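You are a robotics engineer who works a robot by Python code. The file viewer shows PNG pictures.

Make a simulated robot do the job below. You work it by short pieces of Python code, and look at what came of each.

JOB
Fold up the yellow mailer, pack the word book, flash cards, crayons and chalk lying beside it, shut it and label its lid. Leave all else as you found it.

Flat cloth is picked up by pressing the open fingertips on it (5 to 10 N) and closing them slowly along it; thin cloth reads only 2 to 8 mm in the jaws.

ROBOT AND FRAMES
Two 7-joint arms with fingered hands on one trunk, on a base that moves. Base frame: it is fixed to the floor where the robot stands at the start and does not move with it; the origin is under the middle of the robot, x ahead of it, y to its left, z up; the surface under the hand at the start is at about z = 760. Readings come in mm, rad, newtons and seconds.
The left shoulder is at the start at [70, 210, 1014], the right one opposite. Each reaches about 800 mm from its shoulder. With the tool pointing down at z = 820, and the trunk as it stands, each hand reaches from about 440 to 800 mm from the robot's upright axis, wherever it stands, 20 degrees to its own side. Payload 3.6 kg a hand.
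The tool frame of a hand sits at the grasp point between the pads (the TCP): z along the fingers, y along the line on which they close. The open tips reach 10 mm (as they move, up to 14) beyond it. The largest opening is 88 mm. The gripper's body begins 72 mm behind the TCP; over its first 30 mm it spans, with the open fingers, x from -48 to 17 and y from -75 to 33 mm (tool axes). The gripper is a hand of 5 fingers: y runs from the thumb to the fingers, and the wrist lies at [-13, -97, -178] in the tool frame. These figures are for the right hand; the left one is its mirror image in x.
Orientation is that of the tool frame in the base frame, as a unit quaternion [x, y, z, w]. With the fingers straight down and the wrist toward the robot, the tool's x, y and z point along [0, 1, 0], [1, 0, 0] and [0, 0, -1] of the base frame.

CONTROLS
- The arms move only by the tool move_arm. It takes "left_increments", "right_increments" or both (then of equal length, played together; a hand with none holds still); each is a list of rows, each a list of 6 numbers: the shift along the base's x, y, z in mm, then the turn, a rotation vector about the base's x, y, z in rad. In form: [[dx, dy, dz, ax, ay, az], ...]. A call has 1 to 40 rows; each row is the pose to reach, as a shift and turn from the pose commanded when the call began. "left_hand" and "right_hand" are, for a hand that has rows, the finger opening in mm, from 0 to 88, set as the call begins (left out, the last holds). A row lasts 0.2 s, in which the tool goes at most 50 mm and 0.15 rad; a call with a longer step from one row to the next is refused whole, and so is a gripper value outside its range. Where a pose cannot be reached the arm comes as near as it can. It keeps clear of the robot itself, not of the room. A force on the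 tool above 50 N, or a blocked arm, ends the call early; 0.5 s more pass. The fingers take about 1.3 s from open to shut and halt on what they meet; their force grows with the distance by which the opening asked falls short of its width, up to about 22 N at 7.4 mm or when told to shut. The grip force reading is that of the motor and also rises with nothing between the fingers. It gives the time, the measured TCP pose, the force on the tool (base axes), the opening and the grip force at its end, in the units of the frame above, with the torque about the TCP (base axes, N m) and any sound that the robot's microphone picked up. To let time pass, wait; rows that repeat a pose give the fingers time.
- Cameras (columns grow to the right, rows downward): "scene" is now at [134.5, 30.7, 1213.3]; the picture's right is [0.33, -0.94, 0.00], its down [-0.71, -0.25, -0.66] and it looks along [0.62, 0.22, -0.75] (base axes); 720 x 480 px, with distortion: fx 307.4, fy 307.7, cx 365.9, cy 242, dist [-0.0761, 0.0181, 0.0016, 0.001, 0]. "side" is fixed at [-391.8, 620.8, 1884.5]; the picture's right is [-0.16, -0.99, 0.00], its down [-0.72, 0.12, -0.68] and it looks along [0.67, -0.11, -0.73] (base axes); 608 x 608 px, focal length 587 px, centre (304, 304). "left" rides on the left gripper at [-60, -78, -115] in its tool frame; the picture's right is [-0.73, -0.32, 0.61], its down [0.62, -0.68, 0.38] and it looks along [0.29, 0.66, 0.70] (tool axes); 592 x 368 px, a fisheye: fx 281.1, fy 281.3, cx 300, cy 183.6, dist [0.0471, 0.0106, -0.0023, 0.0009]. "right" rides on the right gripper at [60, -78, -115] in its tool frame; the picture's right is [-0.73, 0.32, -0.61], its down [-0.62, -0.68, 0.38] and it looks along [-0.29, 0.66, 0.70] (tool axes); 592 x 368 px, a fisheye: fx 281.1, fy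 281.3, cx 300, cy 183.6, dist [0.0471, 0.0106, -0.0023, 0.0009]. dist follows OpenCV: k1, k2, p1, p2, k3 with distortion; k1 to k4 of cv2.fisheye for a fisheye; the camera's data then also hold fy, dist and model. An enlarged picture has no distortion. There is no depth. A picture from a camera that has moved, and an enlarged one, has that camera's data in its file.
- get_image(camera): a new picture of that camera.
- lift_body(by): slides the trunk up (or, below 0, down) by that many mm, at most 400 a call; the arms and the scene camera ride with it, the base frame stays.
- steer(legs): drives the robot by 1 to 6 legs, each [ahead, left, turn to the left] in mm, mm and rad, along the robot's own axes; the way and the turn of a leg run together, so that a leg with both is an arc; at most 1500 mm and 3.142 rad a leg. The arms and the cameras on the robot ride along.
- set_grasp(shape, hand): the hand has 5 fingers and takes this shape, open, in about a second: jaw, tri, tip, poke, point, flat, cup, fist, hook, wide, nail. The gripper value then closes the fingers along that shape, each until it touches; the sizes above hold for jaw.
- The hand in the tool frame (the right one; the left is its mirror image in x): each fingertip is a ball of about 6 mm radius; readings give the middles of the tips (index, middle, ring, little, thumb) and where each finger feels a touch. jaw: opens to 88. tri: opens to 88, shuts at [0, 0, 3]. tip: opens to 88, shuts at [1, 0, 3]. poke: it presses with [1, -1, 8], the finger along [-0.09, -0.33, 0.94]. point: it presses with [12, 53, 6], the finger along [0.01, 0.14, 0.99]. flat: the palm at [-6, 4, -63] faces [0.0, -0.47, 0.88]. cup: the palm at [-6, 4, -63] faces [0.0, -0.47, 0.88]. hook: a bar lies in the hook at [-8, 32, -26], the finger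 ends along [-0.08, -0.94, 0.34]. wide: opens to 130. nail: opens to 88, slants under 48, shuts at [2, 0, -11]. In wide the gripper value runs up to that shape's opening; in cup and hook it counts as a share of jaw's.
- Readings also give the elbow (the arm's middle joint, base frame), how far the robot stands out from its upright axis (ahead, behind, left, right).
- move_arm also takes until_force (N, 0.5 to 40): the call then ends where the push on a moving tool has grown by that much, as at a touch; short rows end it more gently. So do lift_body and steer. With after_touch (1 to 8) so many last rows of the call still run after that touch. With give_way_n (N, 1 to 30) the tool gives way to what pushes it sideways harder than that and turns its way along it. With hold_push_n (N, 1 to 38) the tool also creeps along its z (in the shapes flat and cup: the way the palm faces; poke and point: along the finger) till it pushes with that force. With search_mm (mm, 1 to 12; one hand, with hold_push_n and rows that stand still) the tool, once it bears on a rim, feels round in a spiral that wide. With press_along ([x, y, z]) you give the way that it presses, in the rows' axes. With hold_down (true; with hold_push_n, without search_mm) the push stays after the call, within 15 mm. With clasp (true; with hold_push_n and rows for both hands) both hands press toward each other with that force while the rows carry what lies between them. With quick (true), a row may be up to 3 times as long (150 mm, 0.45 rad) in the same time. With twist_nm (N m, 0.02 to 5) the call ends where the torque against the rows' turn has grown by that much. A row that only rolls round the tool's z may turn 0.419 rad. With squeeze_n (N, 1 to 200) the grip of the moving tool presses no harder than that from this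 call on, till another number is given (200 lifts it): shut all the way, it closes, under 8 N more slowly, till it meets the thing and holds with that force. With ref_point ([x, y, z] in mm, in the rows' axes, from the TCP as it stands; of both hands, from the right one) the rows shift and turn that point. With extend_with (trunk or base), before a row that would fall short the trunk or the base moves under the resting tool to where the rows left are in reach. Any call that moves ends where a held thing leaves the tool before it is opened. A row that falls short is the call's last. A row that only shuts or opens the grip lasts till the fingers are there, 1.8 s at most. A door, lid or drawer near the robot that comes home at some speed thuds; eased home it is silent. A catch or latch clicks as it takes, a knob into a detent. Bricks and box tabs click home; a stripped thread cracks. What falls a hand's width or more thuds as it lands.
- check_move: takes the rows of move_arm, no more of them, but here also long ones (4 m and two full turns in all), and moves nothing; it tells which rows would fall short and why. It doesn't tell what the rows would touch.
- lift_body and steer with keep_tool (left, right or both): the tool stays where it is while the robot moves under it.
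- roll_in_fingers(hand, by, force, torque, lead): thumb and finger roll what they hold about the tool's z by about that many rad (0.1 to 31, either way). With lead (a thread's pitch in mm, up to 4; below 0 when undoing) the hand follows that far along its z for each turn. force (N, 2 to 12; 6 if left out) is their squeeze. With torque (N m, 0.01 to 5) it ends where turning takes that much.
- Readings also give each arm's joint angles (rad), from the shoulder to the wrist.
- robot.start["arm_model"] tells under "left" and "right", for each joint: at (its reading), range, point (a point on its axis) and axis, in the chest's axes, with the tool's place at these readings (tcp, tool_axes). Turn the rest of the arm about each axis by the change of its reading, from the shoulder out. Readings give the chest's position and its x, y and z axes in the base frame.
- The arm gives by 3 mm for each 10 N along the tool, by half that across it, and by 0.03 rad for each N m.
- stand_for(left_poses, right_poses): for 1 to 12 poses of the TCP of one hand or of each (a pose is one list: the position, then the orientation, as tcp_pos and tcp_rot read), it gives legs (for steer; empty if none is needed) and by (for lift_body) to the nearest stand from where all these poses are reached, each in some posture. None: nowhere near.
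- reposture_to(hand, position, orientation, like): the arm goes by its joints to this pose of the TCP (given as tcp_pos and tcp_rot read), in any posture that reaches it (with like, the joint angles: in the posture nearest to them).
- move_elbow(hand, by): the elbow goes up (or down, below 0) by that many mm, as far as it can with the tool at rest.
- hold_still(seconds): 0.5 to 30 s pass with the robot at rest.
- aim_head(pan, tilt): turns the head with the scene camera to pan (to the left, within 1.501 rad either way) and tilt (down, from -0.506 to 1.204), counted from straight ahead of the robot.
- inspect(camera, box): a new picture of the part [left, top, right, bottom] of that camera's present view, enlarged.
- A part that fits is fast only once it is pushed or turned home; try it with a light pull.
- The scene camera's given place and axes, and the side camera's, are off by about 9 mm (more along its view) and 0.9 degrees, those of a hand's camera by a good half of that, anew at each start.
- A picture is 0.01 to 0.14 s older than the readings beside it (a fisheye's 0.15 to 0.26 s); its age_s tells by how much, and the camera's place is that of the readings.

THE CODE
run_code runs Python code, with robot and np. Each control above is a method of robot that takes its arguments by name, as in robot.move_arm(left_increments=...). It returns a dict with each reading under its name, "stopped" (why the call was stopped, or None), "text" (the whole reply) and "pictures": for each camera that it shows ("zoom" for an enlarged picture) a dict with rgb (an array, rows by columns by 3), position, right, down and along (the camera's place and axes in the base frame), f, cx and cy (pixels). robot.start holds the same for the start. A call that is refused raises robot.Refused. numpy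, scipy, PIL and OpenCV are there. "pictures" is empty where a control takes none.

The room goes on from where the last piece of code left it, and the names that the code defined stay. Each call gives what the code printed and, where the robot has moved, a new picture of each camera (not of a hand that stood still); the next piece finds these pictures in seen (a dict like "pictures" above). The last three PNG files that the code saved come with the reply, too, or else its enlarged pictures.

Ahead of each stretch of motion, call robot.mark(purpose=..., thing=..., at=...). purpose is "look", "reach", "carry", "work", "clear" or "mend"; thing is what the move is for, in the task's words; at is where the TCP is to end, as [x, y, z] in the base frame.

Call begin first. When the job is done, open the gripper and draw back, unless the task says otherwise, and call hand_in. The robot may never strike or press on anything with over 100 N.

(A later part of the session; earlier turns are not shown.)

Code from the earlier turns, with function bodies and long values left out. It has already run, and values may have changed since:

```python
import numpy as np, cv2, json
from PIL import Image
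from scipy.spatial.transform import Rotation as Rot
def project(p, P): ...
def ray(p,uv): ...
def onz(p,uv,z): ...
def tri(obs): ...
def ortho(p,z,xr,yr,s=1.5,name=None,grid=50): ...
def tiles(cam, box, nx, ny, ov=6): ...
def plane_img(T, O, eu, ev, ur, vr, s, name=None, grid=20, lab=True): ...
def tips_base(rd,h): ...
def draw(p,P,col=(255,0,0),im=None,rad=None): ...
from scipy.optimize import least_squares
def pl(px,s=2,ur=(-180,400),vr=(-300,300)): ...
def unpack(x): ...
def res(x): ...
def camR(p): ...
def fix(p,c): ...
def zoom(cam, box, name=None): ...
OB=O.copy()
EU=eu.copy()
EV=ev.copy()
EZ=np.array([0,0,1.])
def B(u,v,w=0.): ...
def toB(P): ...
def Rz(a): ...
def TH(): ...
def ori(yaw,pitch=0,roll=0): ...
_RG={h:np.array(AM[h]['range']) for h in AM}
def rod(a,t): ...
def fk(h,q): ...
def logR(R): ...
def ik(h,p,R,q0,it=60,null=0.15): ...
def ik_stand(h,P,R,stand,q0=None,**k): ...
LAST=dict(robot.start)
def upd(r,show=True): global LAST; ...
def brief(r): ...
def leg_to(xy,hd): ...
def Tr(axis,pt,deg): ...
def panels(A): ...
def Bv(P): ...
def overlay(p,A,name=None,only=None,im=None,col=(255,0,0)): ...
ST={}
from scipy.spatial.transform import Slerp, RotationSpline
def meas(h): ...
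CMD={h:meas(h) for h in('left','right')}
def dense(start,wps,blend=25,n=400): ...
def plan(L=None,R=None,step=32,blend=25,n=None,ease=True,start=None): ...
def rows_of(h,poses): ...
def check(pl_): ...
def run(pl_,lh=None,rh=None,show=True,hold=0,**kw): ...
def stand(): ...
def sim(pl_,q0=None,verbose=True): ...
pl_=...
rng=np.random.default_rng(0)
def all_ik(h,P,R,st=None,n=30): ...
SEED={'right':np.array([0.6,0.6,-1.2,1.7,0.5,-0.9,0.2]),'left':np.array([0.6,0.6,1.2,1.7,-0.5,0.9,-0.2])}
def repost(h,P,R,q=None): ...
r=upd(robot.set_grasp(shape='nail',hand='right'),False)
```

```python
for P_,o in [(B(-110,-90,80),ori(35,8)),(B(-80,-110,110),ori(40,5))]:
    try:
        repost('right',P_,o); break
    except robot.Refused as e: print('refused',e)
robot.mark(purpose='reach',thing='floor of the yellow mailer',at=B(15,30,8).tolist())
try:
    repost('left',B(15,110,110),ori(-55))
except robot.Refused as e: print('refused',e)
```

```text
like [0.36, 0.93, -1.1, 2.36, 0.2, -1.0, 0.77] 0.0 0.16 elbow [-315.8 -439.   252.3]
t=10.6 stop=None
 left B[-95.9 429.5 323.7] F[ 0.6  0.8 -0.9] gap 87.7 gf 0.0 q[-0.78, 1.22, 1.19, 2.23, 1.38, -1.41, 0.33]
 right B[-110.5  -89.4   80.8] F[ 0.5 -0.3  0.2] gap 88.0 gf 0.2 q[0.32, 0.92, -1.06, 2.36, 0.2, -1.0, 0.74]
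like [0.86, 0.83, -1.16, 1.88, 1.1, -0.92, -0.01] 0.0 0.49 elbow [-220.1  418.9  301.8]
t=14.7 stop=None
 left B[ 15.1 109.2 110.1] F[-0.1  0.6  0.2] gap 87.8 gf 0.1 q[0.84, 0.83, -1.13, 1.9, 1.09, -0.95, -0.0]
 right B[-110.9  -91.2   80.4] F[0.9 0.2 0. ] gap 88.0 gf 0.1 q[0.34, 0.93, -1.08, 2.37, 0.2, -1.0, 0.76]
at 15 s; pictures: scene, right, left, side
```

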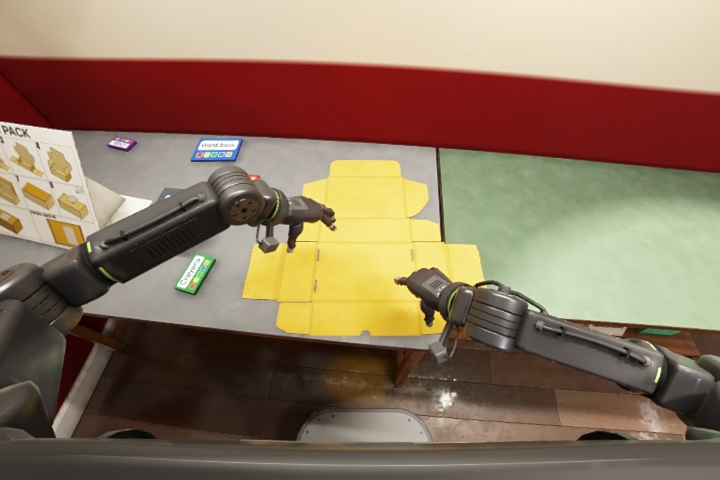

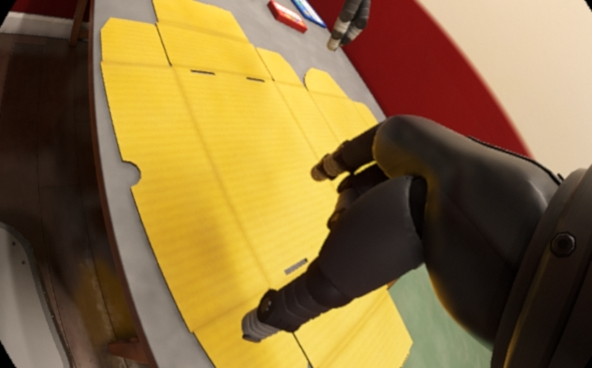

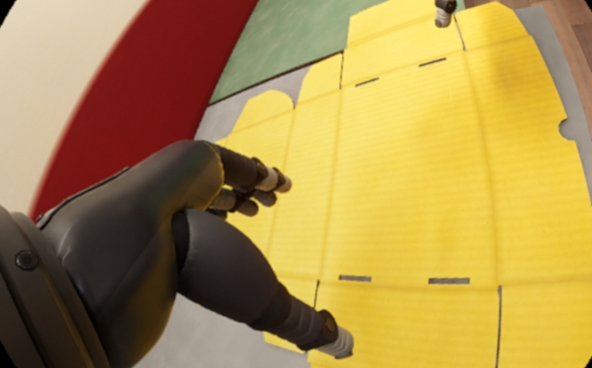

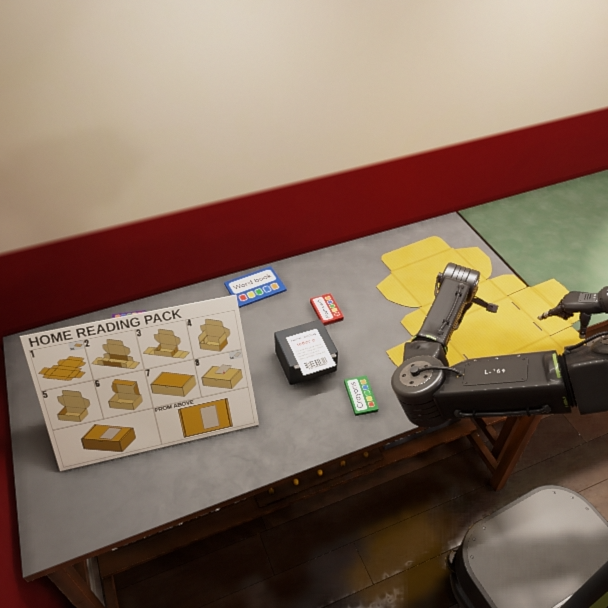

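```python
SEED['left']=SEED['right'].copy()
robot.mark(purpose='reach',thing='floor and front wall of the yellow mailer',at=B(-148,-65,18).tolist())
pl_=plan(L=[(B(15,45,50),ori(-55)),(B(15,35,15),ori(-55))],R=[(B(-142,-65,22),ori(25,8))],step=25)
sim(pl_)
r=run(pl_,rh=24,hold=2)
print(r['right_fingertips'])
tR=tips_base(LAST,'right'); print(toB(tR)); print(toB(tips_base(LAST,'left')))
def zoom_at(cam,P,half,name=None,pic=None):
    p=fix(pic or robot.get_image(camera=cam)['pictures'][cam],cam); c=project(p,P)[0]; H,W=p['rgb'].shape[:2]
    hx=half*(1.5 if cam=='scene' else 1)
    l=int(np.clip(c[0]-hx,0,W-2*hx)); t=int(np.clip(c[1]-half,0,H-2*half))
    return zoom(cam,[l,t,l+2*hx,t+2*half],name)
def hcat(ims,name=None):
    H=max(i.shape[0] for i in ims); im=np.hstack([np.pad(i,((0,H-i.shape[0]),(0,0),(0,0))) for i in ims])
    if name: Image.fromarray(im).save(name)
    return im
zr=zoom_at('right',(tR[4]+tR[0])/2,55); zl=zoom_at('left',(tR[4]+tR[0])/2,45); zs_=zoom_at('scene',(tR[4]+tR[0])/2,35); zd_=zoom_at('side',(tR[4]+tR[0])/2,35)
hcat([draw(zr,tR[[0,4]],rad=6),draw(zl,tR[[0,4]],rad=6)],'a.png'); hcat([draw(zs_,tR[[0,4]],rad=6),draw(zd_,tR[[0,4]],rad=6)],'b.png');
```

```text
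sim left rows 6 bad [] min margin 0.50 at 0 q [0.78, 0.57, -1.3, 1.63, 0.87, -0.78, 0.08] elbow [-201.   351.8  251.7]
sim right rows 6 bad [] min margin 0.16 at 0 q [0.11, 0.73, -1.09, 2.26, -0.18, -1.09, 0.91] elbow [-360.8 -396.5  194.8]
t=16.8 stop=None
 left B[13.5 34.2 14.5] F[-0.8  0.2  0.5] gap 87.8 gf 0.1 q[0.73, 0.56, -1.23, 1.65, 0.84, -0.83, 0.05]
 right B[-142.6  -65.4   23.7] F[-0.2 -0.2  0.3] gap 23.5 gf 0.1 q[0.12, 0.75, -1.12, 2.27, -0.19, -1.08, 0.94]
 {'left_mean force': [0.17, -0.07, -0.28], 'right_mean force': [-0.04, 0.06, -0.33], "left joints allow a turn about the tool's z of": [1.745, -1.047], "right joints allow a turn about the tool's z of": [1.047, -4.887]}
   left off target [-1.5 -0.8 -0.5] rot 0.004
   right off target [-0.6 -0.4  1.7] rot 0.004
[[1.8, 16.1, -10.9], [-7.7, -3.3, -39.3], [-20.9, -5.6, -47.2], [-30.0, -6.9, -52.5], [1.2, -19.1, -12.6]]
[[-130.3  -57.7   36.8]
 [-147.3  -76.2   62.1]
 [-144.8  -89.6   69.6]
 [-142.8  -98.7   74.6]
 [-161.8  -73.1   33.4]]
[[ 37.3  -9.2  12.3]
 [ 49.5  -1.6  11.6]
 [ 61.    6.8  14.3]
 [ 70.3  14.8  30.9]
 [-15.3  75.6  14.3]]
at 17 s; pictures: scene, right, left, side, a.png, b.png
```

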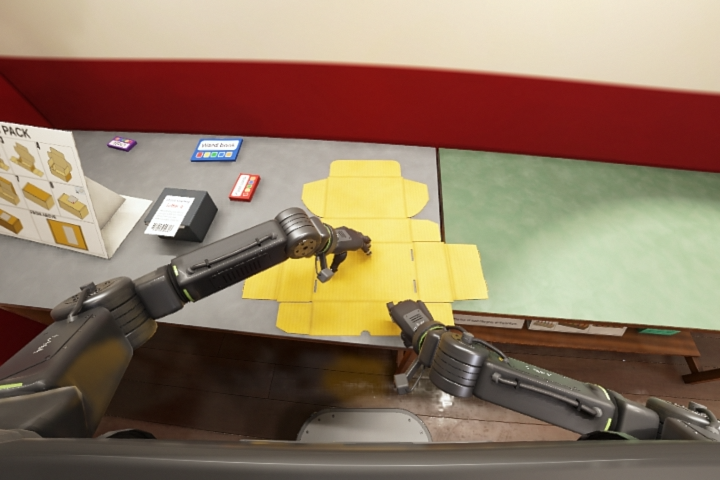

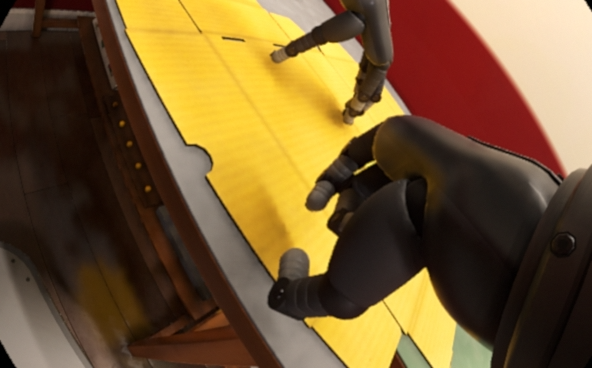

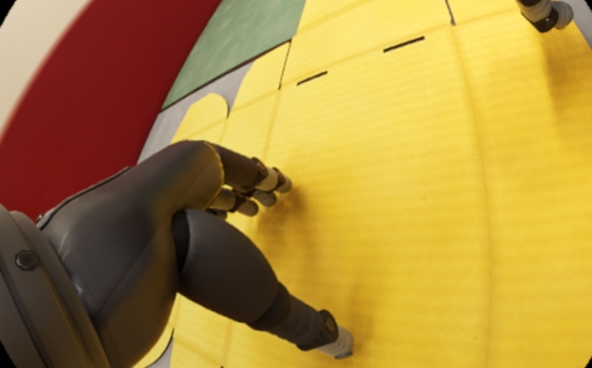

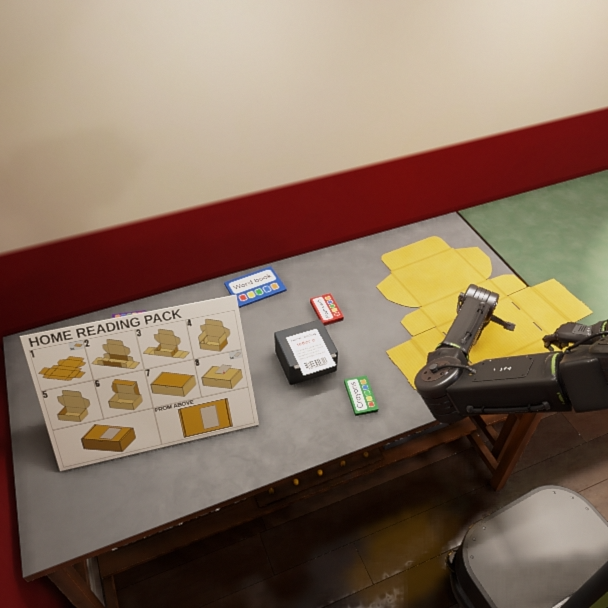

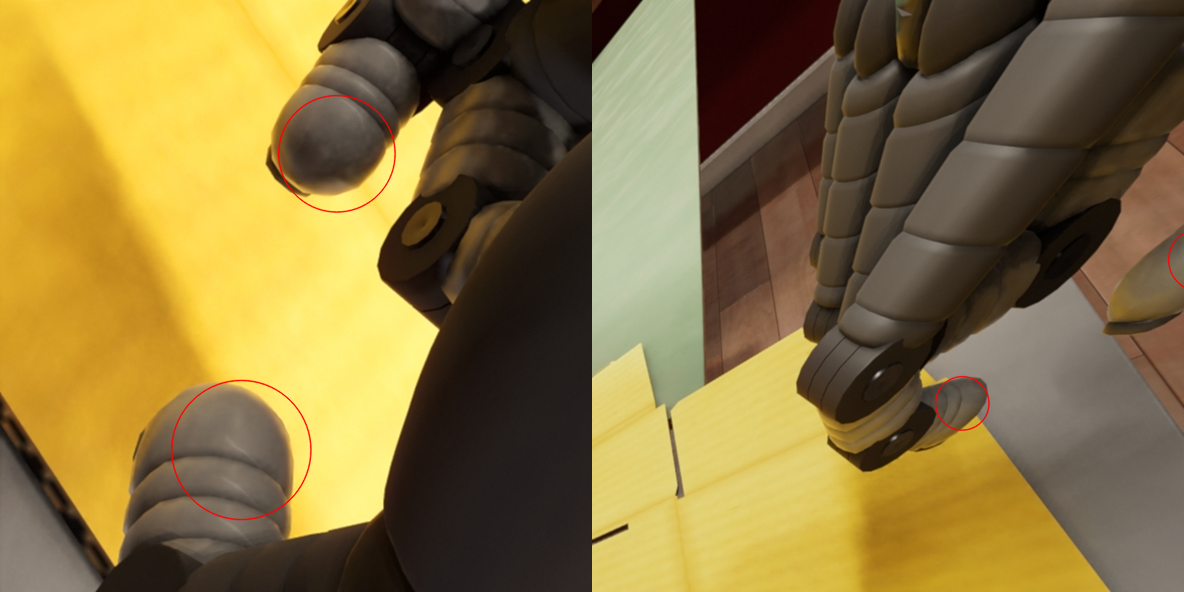

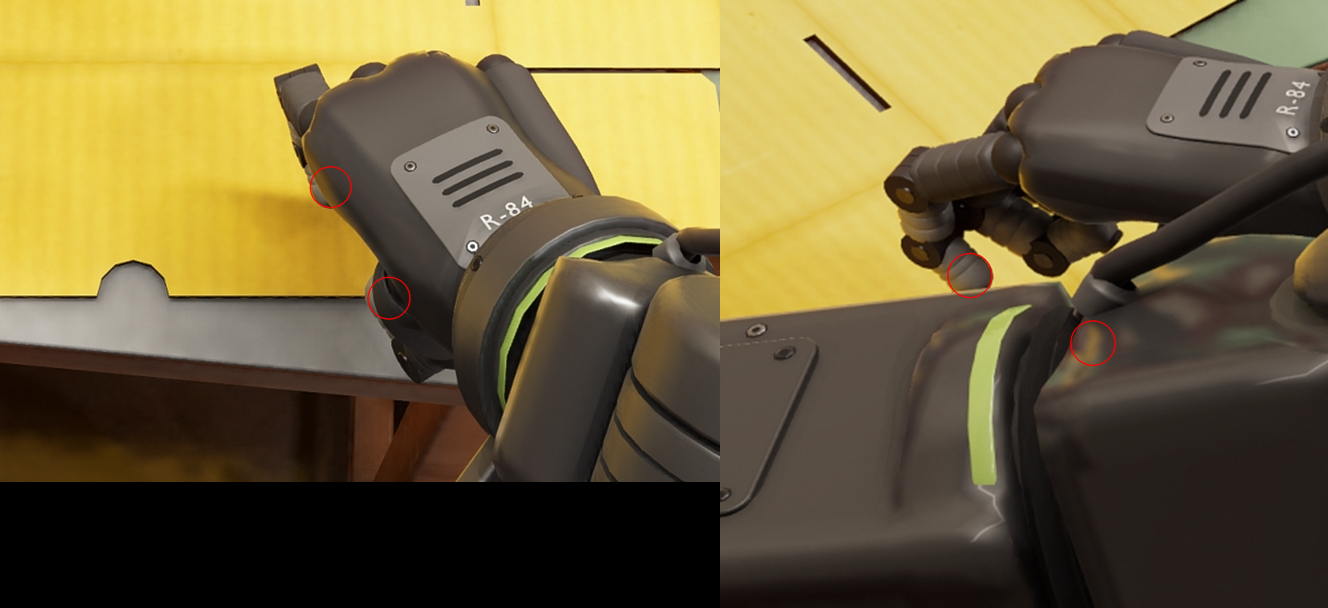

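```python
def vcam(pics,P,fovmm,size=700,up=EZ):
    """re-render pictures as a pinhole aimed at P, upright"""
    if isinstance(pics,dict): pics=[pics]
    c=pics[0]['position']; a=P-c; d=np.linalg.norm(a); a=a/d; rt=np.cross(a,up); rt/=np.linalg.norm(rt); dn=np.cross(a,rt)
    s=size/fovmm
    im=plane_img(pics,P,-dn,-rt,(-fovmm/2,fovmm/2),(-fovmm/2,fovmm/2),s,grid=0)
    return dict(rgb=im,position=c,right=rt,down=dn,along=a,f=s*d,cx=im.shape[1]/2+0.5,cy=im.shape[0]/2+0.5,fixed=True)
zz=[zoom('left',b) for b in ([520,0,592,72],[540,0,592,52],[480,0,592,112],[552,0,592,40])]
v=vcam(zz,(tR[4]+tR[0])/2,110,900)
Image.fromarray(draw(v,tR[[0,4]],rad=6)).save('a.png')
zr2=zoom('right',[240,160,400,330],'b.png')
```

```text
at 17 s; pictures: a.png, b.png
```

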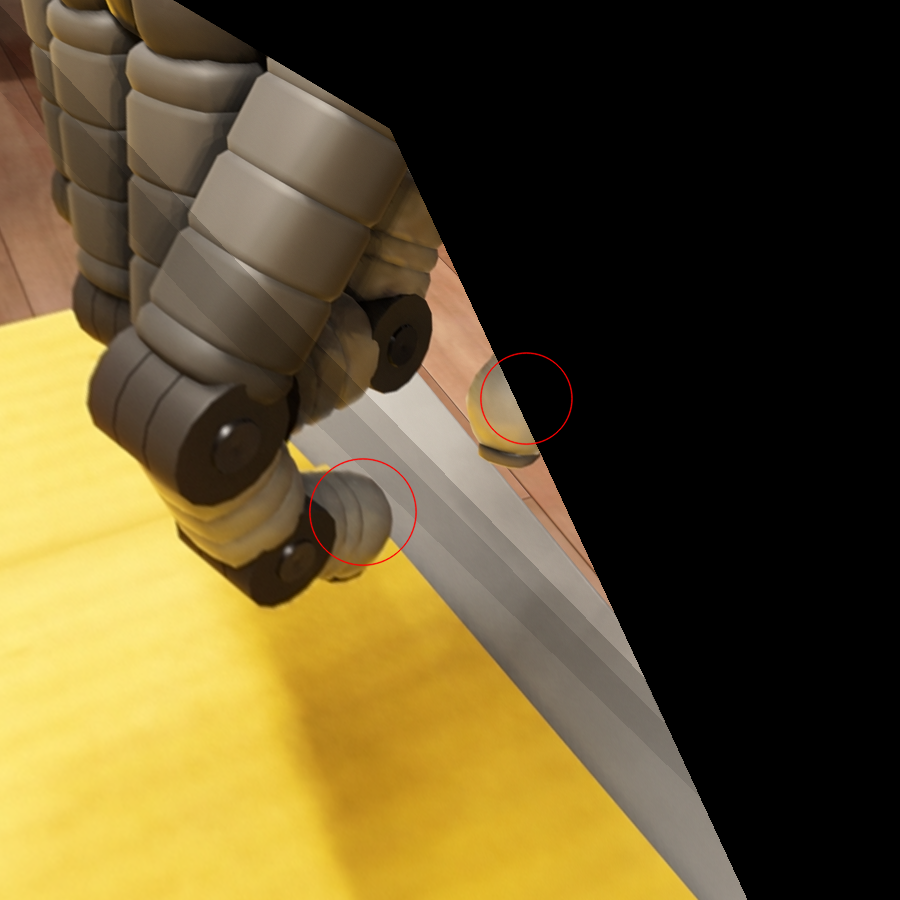

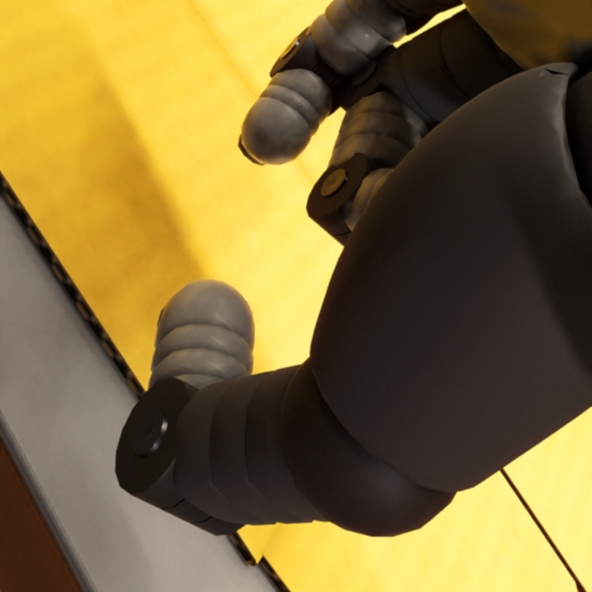

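```python
def toT(h,P):
    p,R=meas(h); return (np.asarray(P)-p)@R
def on_toolx(h,pic,uv,x):
    p,R=meas(h); d=ray(pic,uv)[0]@R; c=(pic['position']-p)@R; t=(x-c[0])/d[0]; return c+t*d
X,r_=tri([(zr2,(291,54)),(v,(292,563))]); print('index DIP',toT('right',X),r_)
X,r_=tri([(zr2,(333,184)),(v,(400,343))]); print('middle DIP',toT('right',X),r_)
X,r_=tri([(zd_,(902-720,196)),(v,(235,448))]); print('index PIP',toT('right',X),r_)
X,r_=tri([(zd_,(919-720,255)),(v,(292,563))]); print('index DIP',toT('right',X),r_)
X,r_=tri([(zr2,(274,133)),(v,(352,522))]); print('index tip',toT('right',X),r_)
X,r_=tri([(zr2,(204,330)),(v,(515,405))]); print('thumb tip',toT('right',X),r_)
X,r_=tri([(zr2,(248,155)),(v,(350,578))]); print('index nail',toT('right',X),r_)
for x in(7,9,11): print('thumb IP',on_toolx('right',zr2,(151,434),x))
print(toT('right',fix(seen['right'],'right')['position']) if 'right' in seen else '')
```

```text
index DIP [  6.1  32.2 -12.9] [np.float64(0.9043247768315126), np.float64(0.9043247768313263)]
middle DIP [ -2.4   3.7 -25.4] [np.float64(1.2286284180691187), np.float64(1.2286284180692646)]
index PIP [  7.9  42.9 -31. ] [np.float64(0.9129740314648059), np.float64(0.912974031464696)]
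index DIP [  3.8  29.8 -10.6] [np.float64(0.8550748095849265), np.float64(0.85507480958486)]
index tip [ 2.1 17.6 -9.8] [np.float64(0.6251062065876508), np.float64(0.6251062065876305)]
thumb tip [  0.4 -20.   -9.9] [np.float64(1.3421504141595297), np.float64(1.342150414159436)]
index nail [ 1.3 16.7 -1.8] [np.float64(0.3033337695112154), np.float64(0.30333376951122065)]
thumb IP [  7.  -39.5 -16. ]
thumb IP [  9.  -40.9 -19.7]
thumb IP [ 11.  -42.3 -23.4]
[  59.2  -76.7 -112. ]
at 17 s; pictures: none, as the robot has not moved
```

```python
def press(h,F,n=5,hold_down=True,**kw):
    a={h+'_increments':[[0]*6]*n}
    r=robot.move_arm(hold_push_n=F,hold_down=hold_down,**a,**kw); upd(r)
    p,Rm=meas(h); f=np.array(r[h+'_force']); z=Rm[:,2]; CMD[h]=(p-0.15*f-0.15*z*(f@z),CMD[h][1])
    return r
robot.mark(purpose='work',thing='hold down the floor of the yellow mailer',at=B(14,34,9).tolist())
r=press('left',8); print(toB(tips_base(LAST,'left')))
robot.mark(purpose='reach',thing='edge of the front wall',at=B(-142,-65,-3).tolist())
Rr=CMD['right'][1]
r=run(plan(R=[(B(-142,-65,4),Rr)],n=2),show=False)
r=run(plan(R=[(B(-142,-65,-8),Rr)],n=5,ease=False),until_force=2.0)
print(r['right_fingertips']); print(toB(tips_base(LAST,'right')))
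print([l for l in r['text'].split('\n') if 'touch' in l or 'stopped' in l])
zr2=zoom('right',[240,160,400,330],'b.png')
```

```text
t=17.9 stop=None
 left B[13.9 34.1  7.7] F[-0.5  2.1  8.5] gap 86.8 gf 0.1 q[0.72, 0.56, -1.23, 1.63, 0.84, -0.8, 0.04]
 right B[-143.4  -65.7   23. ] F[-0.8  0.6 -0.8] gap 24.8 gf 0.1 q[0.12, 0.75, -1.12, 2.27, -0.19, -1.08, 0.94]
 {'left_mean force': [-0.59, 0.62, 3.2], 'left_still pressing with': 8, 'left_touch': [None, [8.4, 51.3, 9.5], None, None, None], 'right_mean force': [-0.03, -0.17, 0.05], "left joints allow a turn about the tool's z of": [1.745, -1.047]}
[[ 37.6  -9.4   6.3]
 [ 51.   -0.8   5.2]
 [ 61.3   6.6   8.3]
 [ 70.5  14.8  24.9]
 [-14.9  75.5   6.7]]
t=21.2 stop=stopped in row 5 (right hand): the force on the tool changed by as much as was asked; the commanded pose now lies on the row's line, as far along as the tool got
 left B[13.6 34.3  8.7] F[-1.1  2.3  6.7] gap 88.0 gf 0.1 q[0.72, 0.56, -1.23, 1.63, 0.84, -0.8, 0.04]
 right B[-142.1  -64.9   -5.6] F[-0.6  0.2  2.1] gap 24.8 gf 0.0 q[0.1, 0.73, -1.12, 2.17, -0.23, -1.0, 0.96]
 {'left_still pressing with': 8, 'left_touch': [None, [8.1, 53.2, 8.9], None, None, None], 'right_touch': [None, None, None, None, [-1.2, -20.1, -5.6]], "right joints allow a turn about the tool's z of": [1.222, -4.712], 'stopped in row 5 (right hand)': "the force on the tool changed by as much as was asked; the commanded pose now lies on the row's line, as far along as the tool got"}
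   right off target [-0.1  0.1  2.4] rot 0.004
[[2.1, 18.5, -11.0], [-7.7, -3.3, -39.3], [-20.9, -6.7, -46.2], [-31.0, -6.1, -52.6], [1.9, -19.3, -12.4]]
[[-127.8  -55.9    7.9]
 [-146.8  -75.7   32.8]
 [-145.2  -89.5   39.1]
 [-141.2  -98.8   45.5]
 [-161.8  -72.     3.9]]
['left_touch: [-, [8.1, 53.2, 8.9], -, -, -]', 'right_touch: [-, -, -, -, [-1.2, -20.1, -5.6]]', "stopped in row 5 (right hand): the force on the tool changed by as much as was asked; the commanded pose now lies on the row's line, as far along as the tool got"]
at 21 s; pictures: scene, right, left, side, b.png
```

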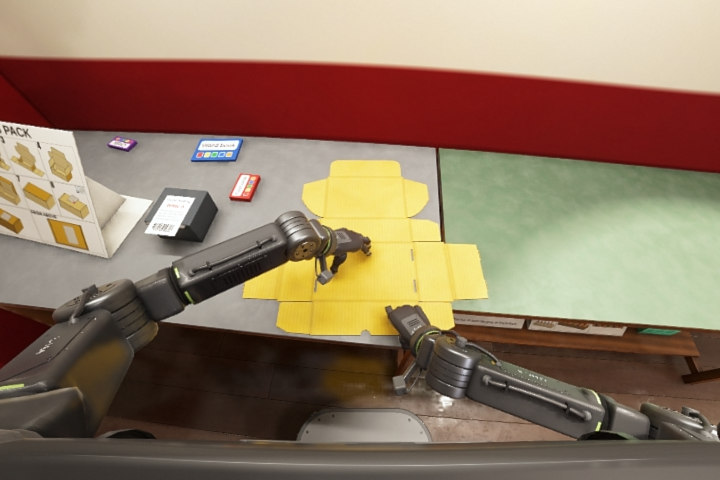

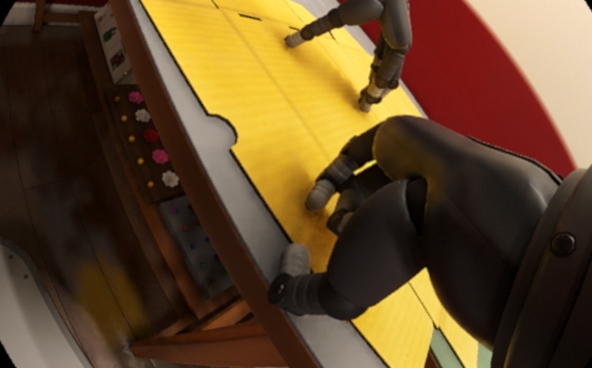

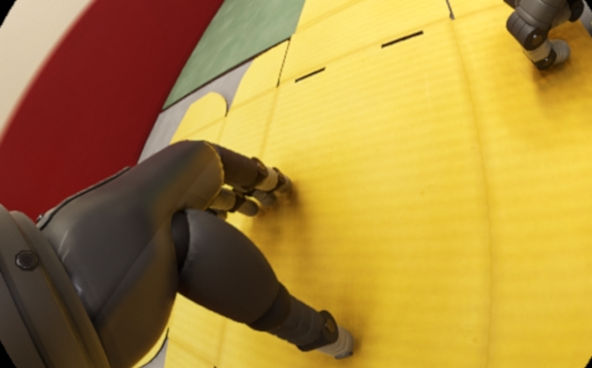

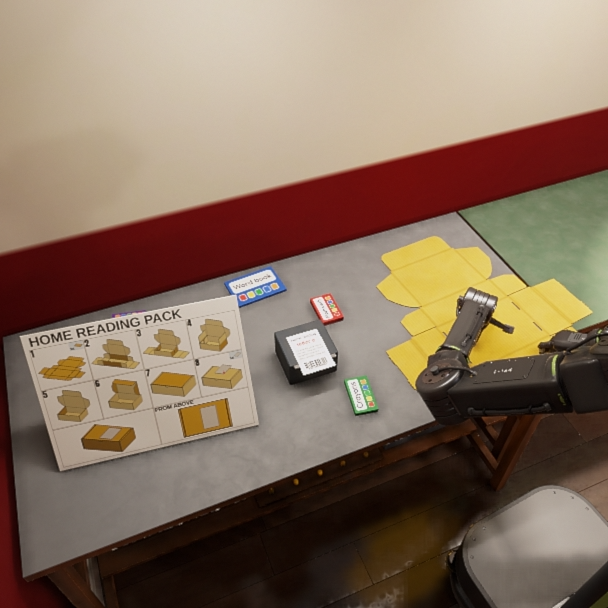

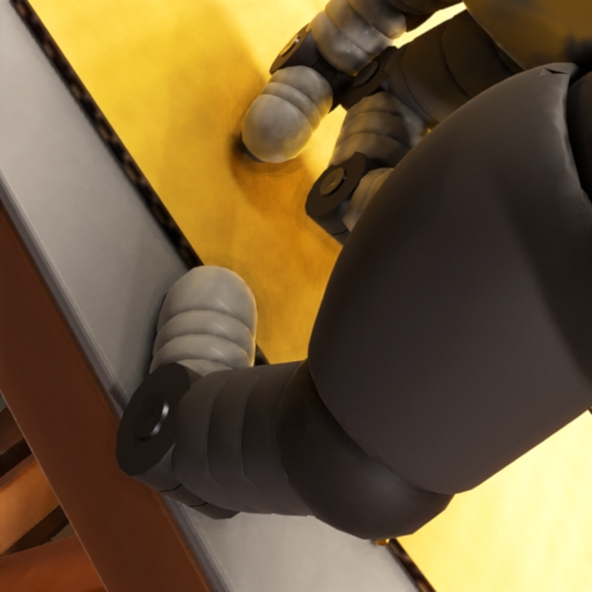

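```python
robot.mark(purpose='work',thing='get the nail under the front wall',at=B(-130,-62,-6).tolist())
p0=CMD['right'][0]
d=EU*12+EV*3
r=run(plan(R=[(p0+d-EZ*0.3,Rr)],n=5,ease=False),until_force=7.0)
print(r['right_fingertips']); print(toB(tips_base(LAST,'right')))
zr2=zoom('right',[240,160,400,330],'b.png')
```

```text
t=22.9 stop=stopped in row 5 (right hand): the force on the tool changed by as much as was asked; the commanded pose now lies on the row's line, as far along as the tool got
 left B[14.9 33.   7.8] F[ 2.1 -0.1  7.1] gap 87.9 gf 0.1 q[0.72, 0.55, -1.23, 1.63, 0.84, -0.8, 0.04]
 right B[-133.2  -62.4   -3.7] F[-3.1 -1.8  0. ] gap 25.5 gf 0.1 q[0.12, 0.71, -1.12, 2.16, -0.2, -1.02, 0.93]
 {'left_still pressing with': 8, 'left_touch': [None, [8.2, 55.0, 8.7], None, None, [-0.1, -51.2, 7.3]], 'right_touch': [None, None, None, None, [-1.5, -15.0, -4.5]], "right joints allow a turn about the tool's z of": [1.222, -4.887], 'stopped in row 5 (right hand)': "the force on the tool changed by as much as was asked; the commanded pose now lies on the row's line, as far along as the tool got"}
   right off target [-3.2 -0.5  2.8] rot 0.008
[[2.1, 18.5, -11.0], [-7.7, -3.3, -39.3], [-20.9, -6.7, -46.2], [-31.0, -6.1, -52.6], [0.8, -19.3, -11.4]]
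[[-118.8  -53.3    9.7]
 [-137.8  -72.8   34.8]
 [-136.1  -86.5   41.3]
 [-132.   -95.7   47.8]
 [-152.2  -70.4    5. ]]
at 23 s; pictures: scene, right, side, b.png
```

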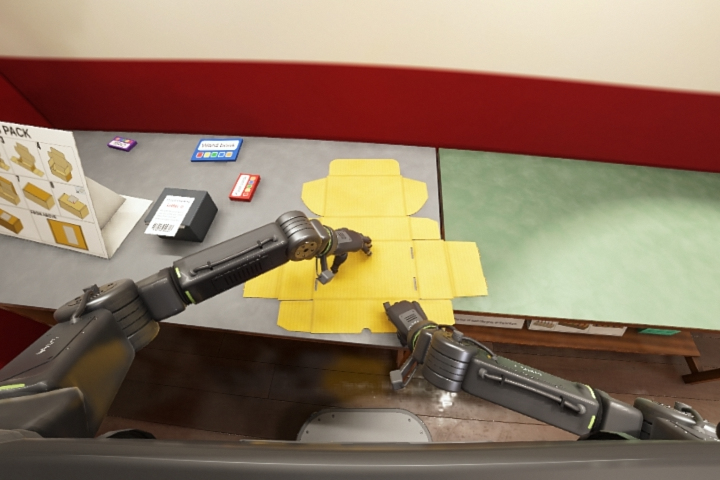

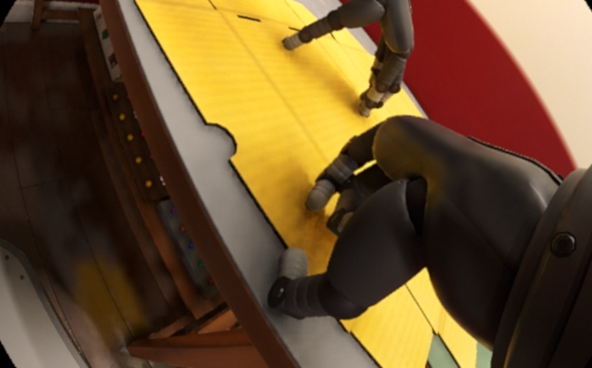

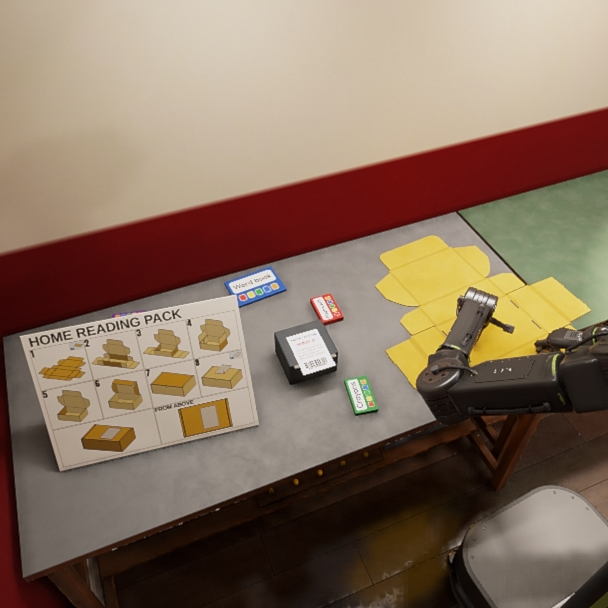

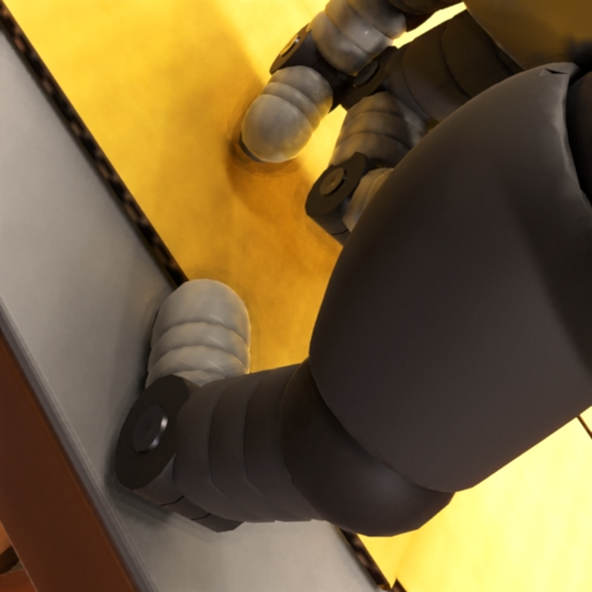

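```python
from scipy.ndimage import map_coordinates, distance_transform_edt
def ymask(rgb):
    r,g,b=[rgb[...,i].astype(float) for i in range(3)]
    return (r>110)&(g>0.62*r)&(g<1.05*r)&(b<0.72*g)
def sdf(p):
    if 'sdf' not in p:
        m=ymask(cv2.GaussianBlur(p['rgb'],(3,3),0)); p['sdf']=np.where(m,-(distance_transform_edt(m)-0.5),distance_transform_edt(~m)-0.5)
    return p['sdf']
FREE={'F':[2,3,4,5,6,7],'T':list(range(1,12)),'lid':[]}
for n in'LR':
    FREE['EF'+n]=[2,3,4]; FREE['EK'+n]=[2,3,4]; FREE['D'+n]=[1,2,3,4,5,6,7]; FREE['I'+n]=[0,1,3,5,7,9,10]
def edge_pts(A,names,ds=6,free=None):
    Pn=panels(A); P0=panels({}); out=[]
    for n in names:
        poly=Pn[n][0]; p0=P0[n][0]
        for i in (free or {}).get(n,FREE.get(n,[])):
            j=(i+1)%len(poly); k=max(1,int(np.linalg.norm(p0[j]-p0[i])/ds))
            out.append(poly[i]+((np.arange(k)+0.5)/k)[:,None]*(poly[j]-poly[i]))
    return np.vstack(out)
def setframe(du,dv,dth,dw=0):
    global OB,EU,EV
    OB=OB+du*EU+dv*EV+dw*EZ; R=Rz(np.radians(dth)); EU=R@EU; EV=R@EV
def fit(pics,names,A=None,keys=(),pose=True,free=None,apply=True,scales=(8,3,1)):
    A=ST if A is None else A
    x0=np.r_[[0,0,0] if pose else [],[A.get(k,0.) for k in keys]].astype(float); o=3 if pose else 0
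    def f(x):
        a=dict(A); a.update({k:x[o+i] for i,k in enumerate(keys)}); P=edge_pts(a,names,free=free)
        if pose: P=P@Rz(np.radians(x[2])).T+[x[0],x[1],0]
        Pb=Bv(P); r=[]
        for p in pics:
            uv=project(p,Pb)-0.5; H,W=p['rgb'].shape[:2]
            ins=(uv[:,0]>1)&(uv[:,0]<W-2)&(uv[:,1]>1)&(uv[:,1]<H-2)
            d=map_coordinates(sdf(p),[uv[:,1],uv[:,0]],order=1,mode='nearest')*((Pb-p['position'])@p['along'])/p['f']
            r.append(np.where(ins,d,4.0))
        return np.concatenate(r)
    x=x0
    for sc_ in scales: x=least_squares(f,x,loss='cauchy',f_scale=sc_,diff_step=None,x_scale=1.0,jac=lambda x:np.stack([(f(x+0.2*e)-f(x-0.2*e))/0.4 for e in np.eye(len(x))],1)).x
    r=f(x); print('fit',np.round(x,2).tolist(),'inliers %d/%d'%((np.abs(r)<1).sum(),len(r)))
    if apply:
        if pose: setframe(*x[:3])
        A.update({k:float(x[o+i]) for i,k in enumerate(keys)})
    return x
OB0,EU0,EV0=OB.copy(),EU.copy(),EV.copy()
setframe(0,0,0,-0.8)
z=zoom('scene',[230,150,500,345])
fit([z],['T','DL','DR','EKR','IL','IR','EFL','EFR','F'])
overlay(z,ST,'a.png')
zr3=zoom('right',[170,100,370,368]); overlay(zr3,ST,'b.png');
```

```text
fit [4.28, -1.31, 0.68] inliers 211/296
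at 23 s; pictures: a.png, b.png
```

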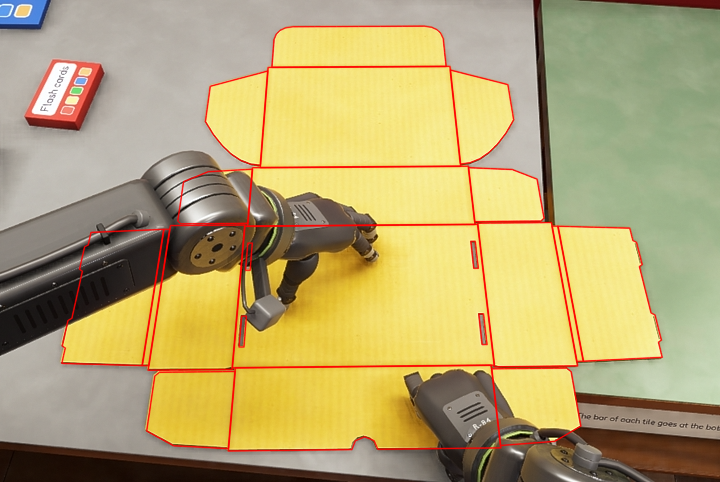

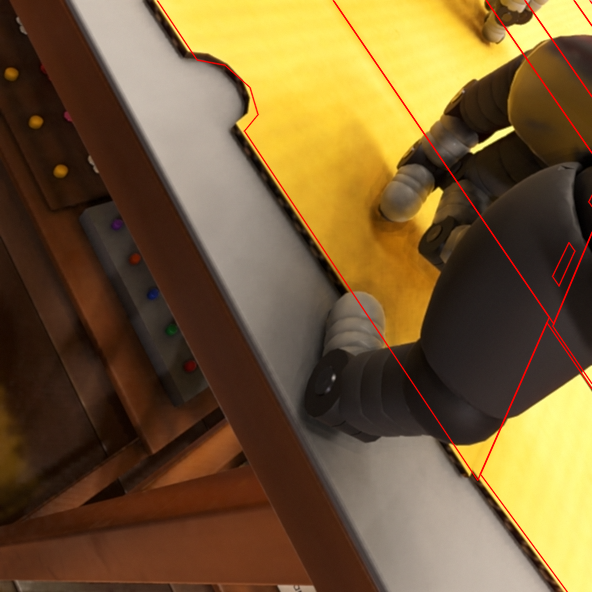

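```python
robot.mark(purpose='work',thing='lift the front wall by its edge',at=B(-135,-62,6).tolist())
p0=CMD['right'][0]
r=run(plan(R=[(p0+EZ*4+EU*0.6,Rr),(p0+EZ*10+EU*2.0,Rr)],n=4,ease=False,blend=0))
print(r['right_fingertips']); print(toB(tips_base(LAST,'right')))
zr3=zoom('right',[170,100,370,368]); overlay(zr3,ST,'b.png');
```

```text
t=24.3 stop=None
 left B[10.9 33.9  9.1] F[ 2.1 -1.4  8.3] gap 87.7 gf 0.1 q[0.72, 0.56, -1.22, 1.63, 0.83, -0.8, 0.04]
 right B[-135.8  -60.3    3.5] F[ 0.3  0.1 -0.5] gap 24.3 gf 0.0 q[0.13, 0.72, -1.11, 2.18, -0.18, -1.02, 0.93]
 {'left_still pressing with': 8, 'left_touch': [None, [8.2, 52.4, 8.5], None, None, None], "right joints allow a turn about the tool's z of": [1.047, -4.887]}
   right off target [-0.1 -1.1 -3.5] rot 0.003
[[2.1, 18.5, -11.0], [-7.7, -3.3, -39.3], [-20.9, -6.7, -46.2], [-31.0, -6.1, -52.6], [2.2, -16.1, -11.7]]
[[-121.4  -51.5   17. ]
 [-140.6  -71.    41.9]
 [-139.1  -84.8   48.2]
 [-135.2  -94.2   54.6]
 [-152.7  -65.5   12.8]]
at 24 s; pictures: scene, right, side, b.png
```

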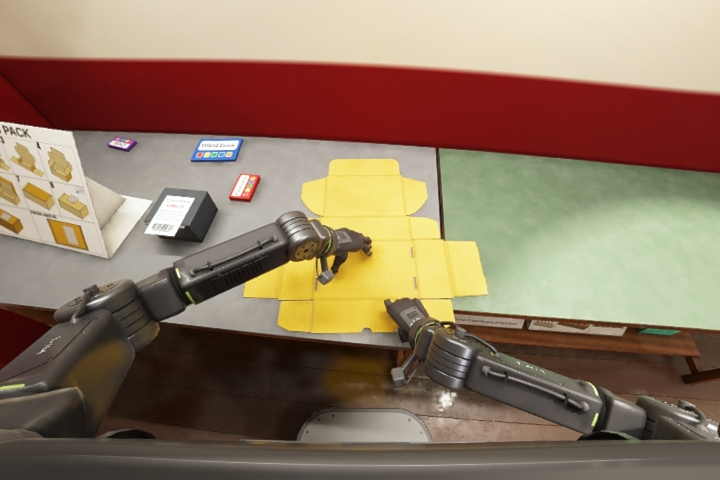

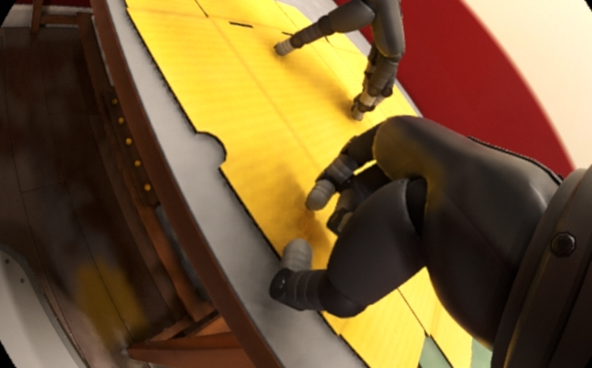

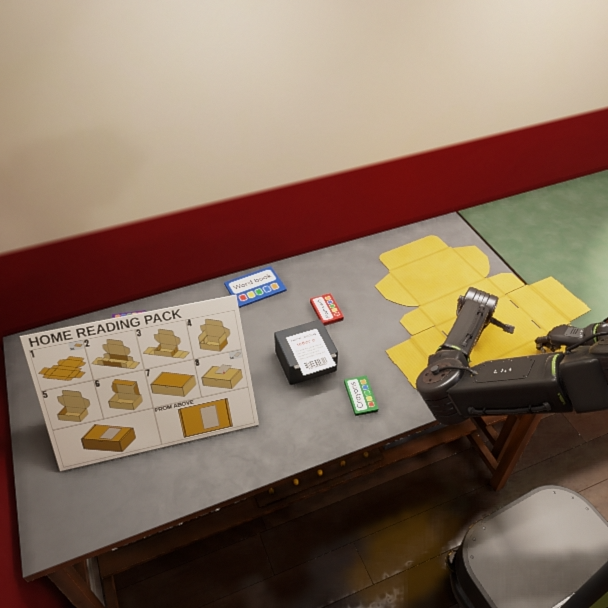

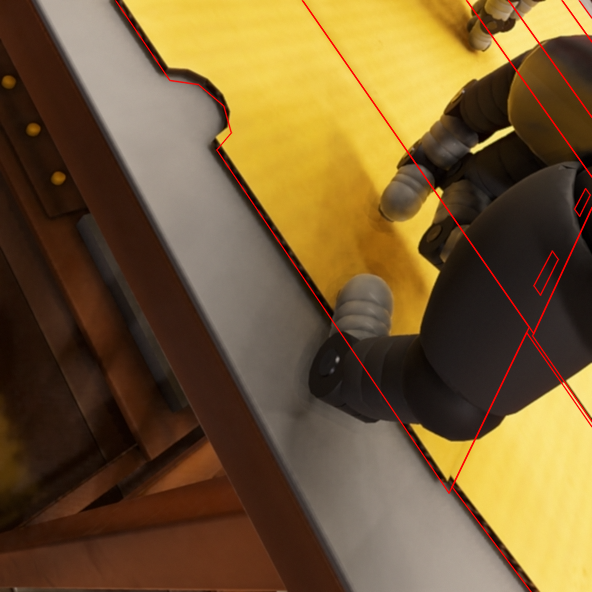

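```python
def run(pl_,lh=None,rh=None,show=True,hold=0,**kw):
    pl_={h:list(ps)+[ps[-1]]*hold for h,ps in pl_.items()}
    n=len(list(pl_.values())[0]); r=None
    for i0 in range(0,n,40):
        a=dict(kw)
        for h,ps in pl_.items(): a[h+'_increments']=rows_of(h,ps[i0:i0+40])
        if lh is not None and 'left' in pl_: a['left_hand']=lh
        if rh is not None and 'right' in pl_: a['right_hand']=rh
        r=robot.move_arm(**a); upd(r,False)
        special=any(k in kw for k in('hold_push_n','give_way_n'))
        for h,ps in pl_.items():
            tgt=ps[min(i0+39,n-1)]; p,Rm=meas(h)
            if r['stopped']:
                seq=[CMD[h]]+ps[i0:i0+40]; best=None
                for (a0,R0_),(a1,R1_) in zip(seq[:-1],seq[1:]):
                    for t in np.linspace(0,1,21):
                        c=a0+t*(a1-a0); Rc=Rot.from_rotvec(t*logR(R1_@R0_.T)).as_matrix()@R0_
                        e=np.linalg.norm(c-p)+100*np.linalg.norm(logR(Rc@Rm.T))
                        if best is None or e<best[0]: best=(e,c,Rc)
                CMD[h]=(best[1],best[2]) if best[0]<8 and not special else (p,Rm)
            elif 'hold_push_n' in kw:
                ax=np.array(kw['press_along'],float) if 'press_along' in kw else Rm[:,2]; ax=ax/np.linalg.norm(ax)
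                CMD[h]=(tgt[0]+ax*((p-tgt[0])@ax+0.3*kw['hold_push_n']),tgt[1])
            elif special: CMD[h]=(p,Rm)
            else: CMD[h]=tgt
        if r['stopped']: break
    if show:
        brief(r)
        for h in pl_:
            p,Rm=meas(h); tgt=pl_[h][-1]
            print('  ',h,'off target',toB(p)-toB(tgt[0]),'rot %.3f'%np.linalg.norm(logR(Rm@tgt[1].T)))
    return r
_brief=brief
def brief(r):
    _brief({k:v for k,v in r.items() if 'joints allow' not in k and not k.startswith('stopped in')})
def at(pt_tool,P,R): return (np.asarray(P)-R@np.asarray(pt_tool,float),R)
CMD['right']=(meas('right')[0],Rr)
robot.mark(purpose='mend',thing='nail before the edge of the front wall',at=B(-130,-56,-2).tolist())
Rr=ori(20,5)
r=run(plan(R=[at((1,-33,-9),B(-160,-66,13),Rr)],n=3),rh=54,hold=1)
print(r['right_fingertips']); print(toB(tips_base(LAST,'right')))
zr3=zoom('right',[170,100,370,368]); overlay(zr3,ST,'b.png');
```

```text
t=25.6 stop=None
 left B[11.1 33.4 10.3] F[ 1.3 -2.3  8.1] gap 88.2 gf 0.1 q[0.72, 0.56, -1.23, 1.63, 0.84, -0.8, 0.04]
 right B[-128.9  -54.2    8. ] F[ 0.1  0.7 -0.6] gap 54.6 gf 0.0 q[0.15, 0.65, -1.09, 2.17, -0.13, -1.15, 0.93]
 {'left_still pressing with': 8, 'left_touch': [None, [7.9, 52.2, 9.3], None, None, None]}
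   right off target [-0.9  1.2  1.1] rot 0.009
[[-0.2, 32.6, -7.0], [-7.7, -3.3, -39.3], [-20.9, -6.7, -46.2], [-31.0, -6.1, -52.6], [-0.2, -34.5, -9.0]]
[[ -98.9  -43.6   17.8]
 [-132.5  -64.1   46.8]
 [-131.7  -77.9   53.2]
 [-128.2  -87.5   59.6]
 [-161.8  -66.5   13.9]]
at 26 s; pictures: scene, right, side, b.png
```

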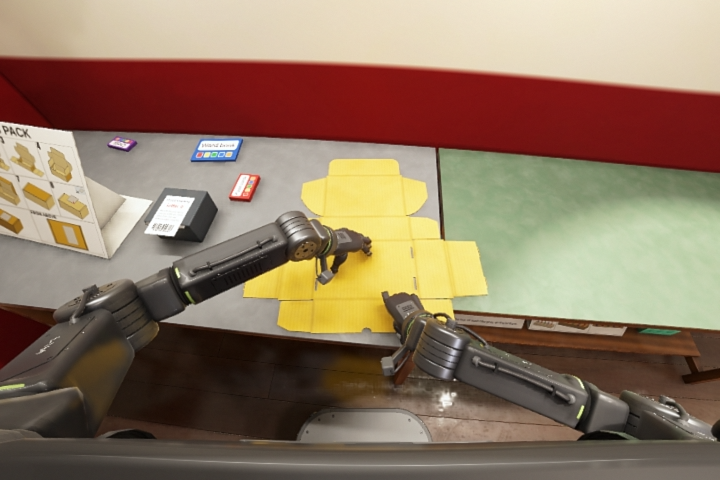

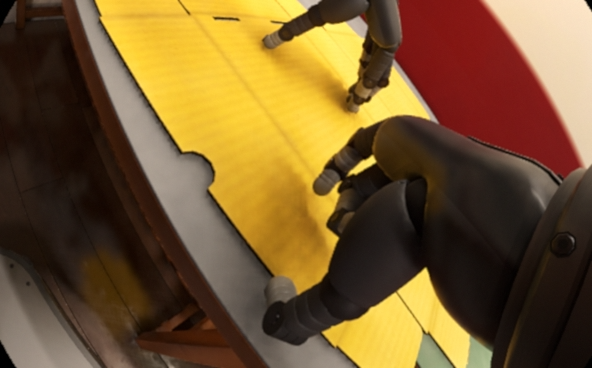

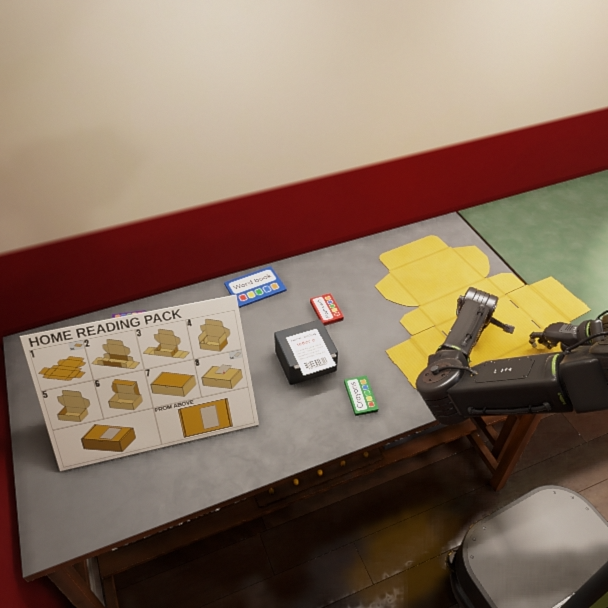

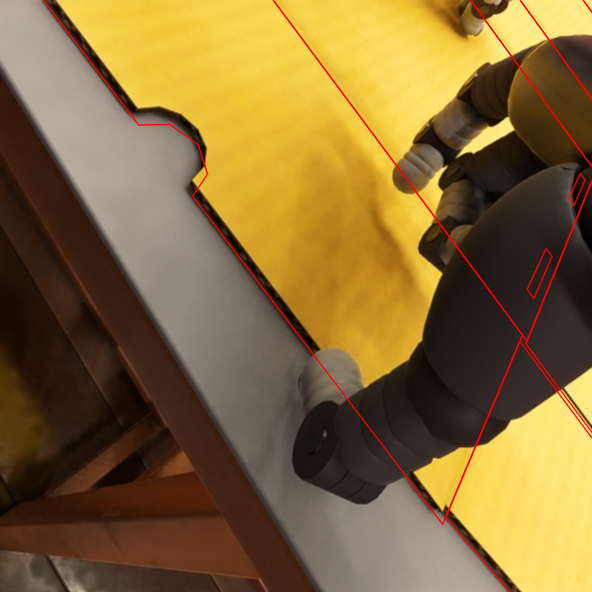

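```python
robot.mark(purpose='work',thing='get the nail under the front wall',at=B(-118,-54,-2).tolist())
p0=CMD['right'][0]
r=run(plan(R=[(p0-EZ*8,Rr)],n=2),show=False)
p0=CMD['right'][0]
ps=[(p0,Rr)]*4+[(p0+EU*d,Rr) for d in np.arange(1.5,12.1,1.5)]
r=run({'right':ps},hold_push_n=3)
print(r['right_fingertips']); print(toB(tips_base(LAST,'right')))
zr3=zoom('right',[170,100,370,368]); overlay(zr3,ST,'b.png');
z=zoom('scene',[230,150,500,345])
fit([z],['T','DL','DR','EKR','IL','IR']);
```

```text
t=29.4 stop=None
 left B[10.9 34.  10.6] F[0.5 0.  9.2] gap 87.7 gf 0.0 q[0.72, 0.56, -1.22, 1.63, 0.84, -0.8, 0.04]
 right B[-117.3  -56.9    0.5] F[-4.9 -1.5  3.6] gap 54.6 gf 0.1 q[0.17, 0.64, -1.08, 2.12, -0.11, -1.12, 0.92]
 {'left_still pressing with': 8, 'left_touch': [None, [7.9, 50.7, 10.0], None, None, None], 'right_touch': [None, None, None, None, [-1.1, -33.1, -1.7]]}
   right off target [-1.3 -1.5  1.6] rot 0.010
[[-0.2, 32.6, -7.0], [-7.7, -3.3, -39.3], [-20.9, -6.7, -46.2], [-31.0, -6.1, -52.6], [0.6, -34.7, -7.7]]
[[ -87.2  -46.3   10.1]
 [-120.7  -66.7   39.3]
 [-119.9  -80.5   45.8]
 [-116.4  -90.    52.2]
 [-150.6  -68.3    5.3]]
fit [3.02, 0.24, 0.57] inliers 161/220
at 29 s; pictures: scene, right, side, b.png
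```

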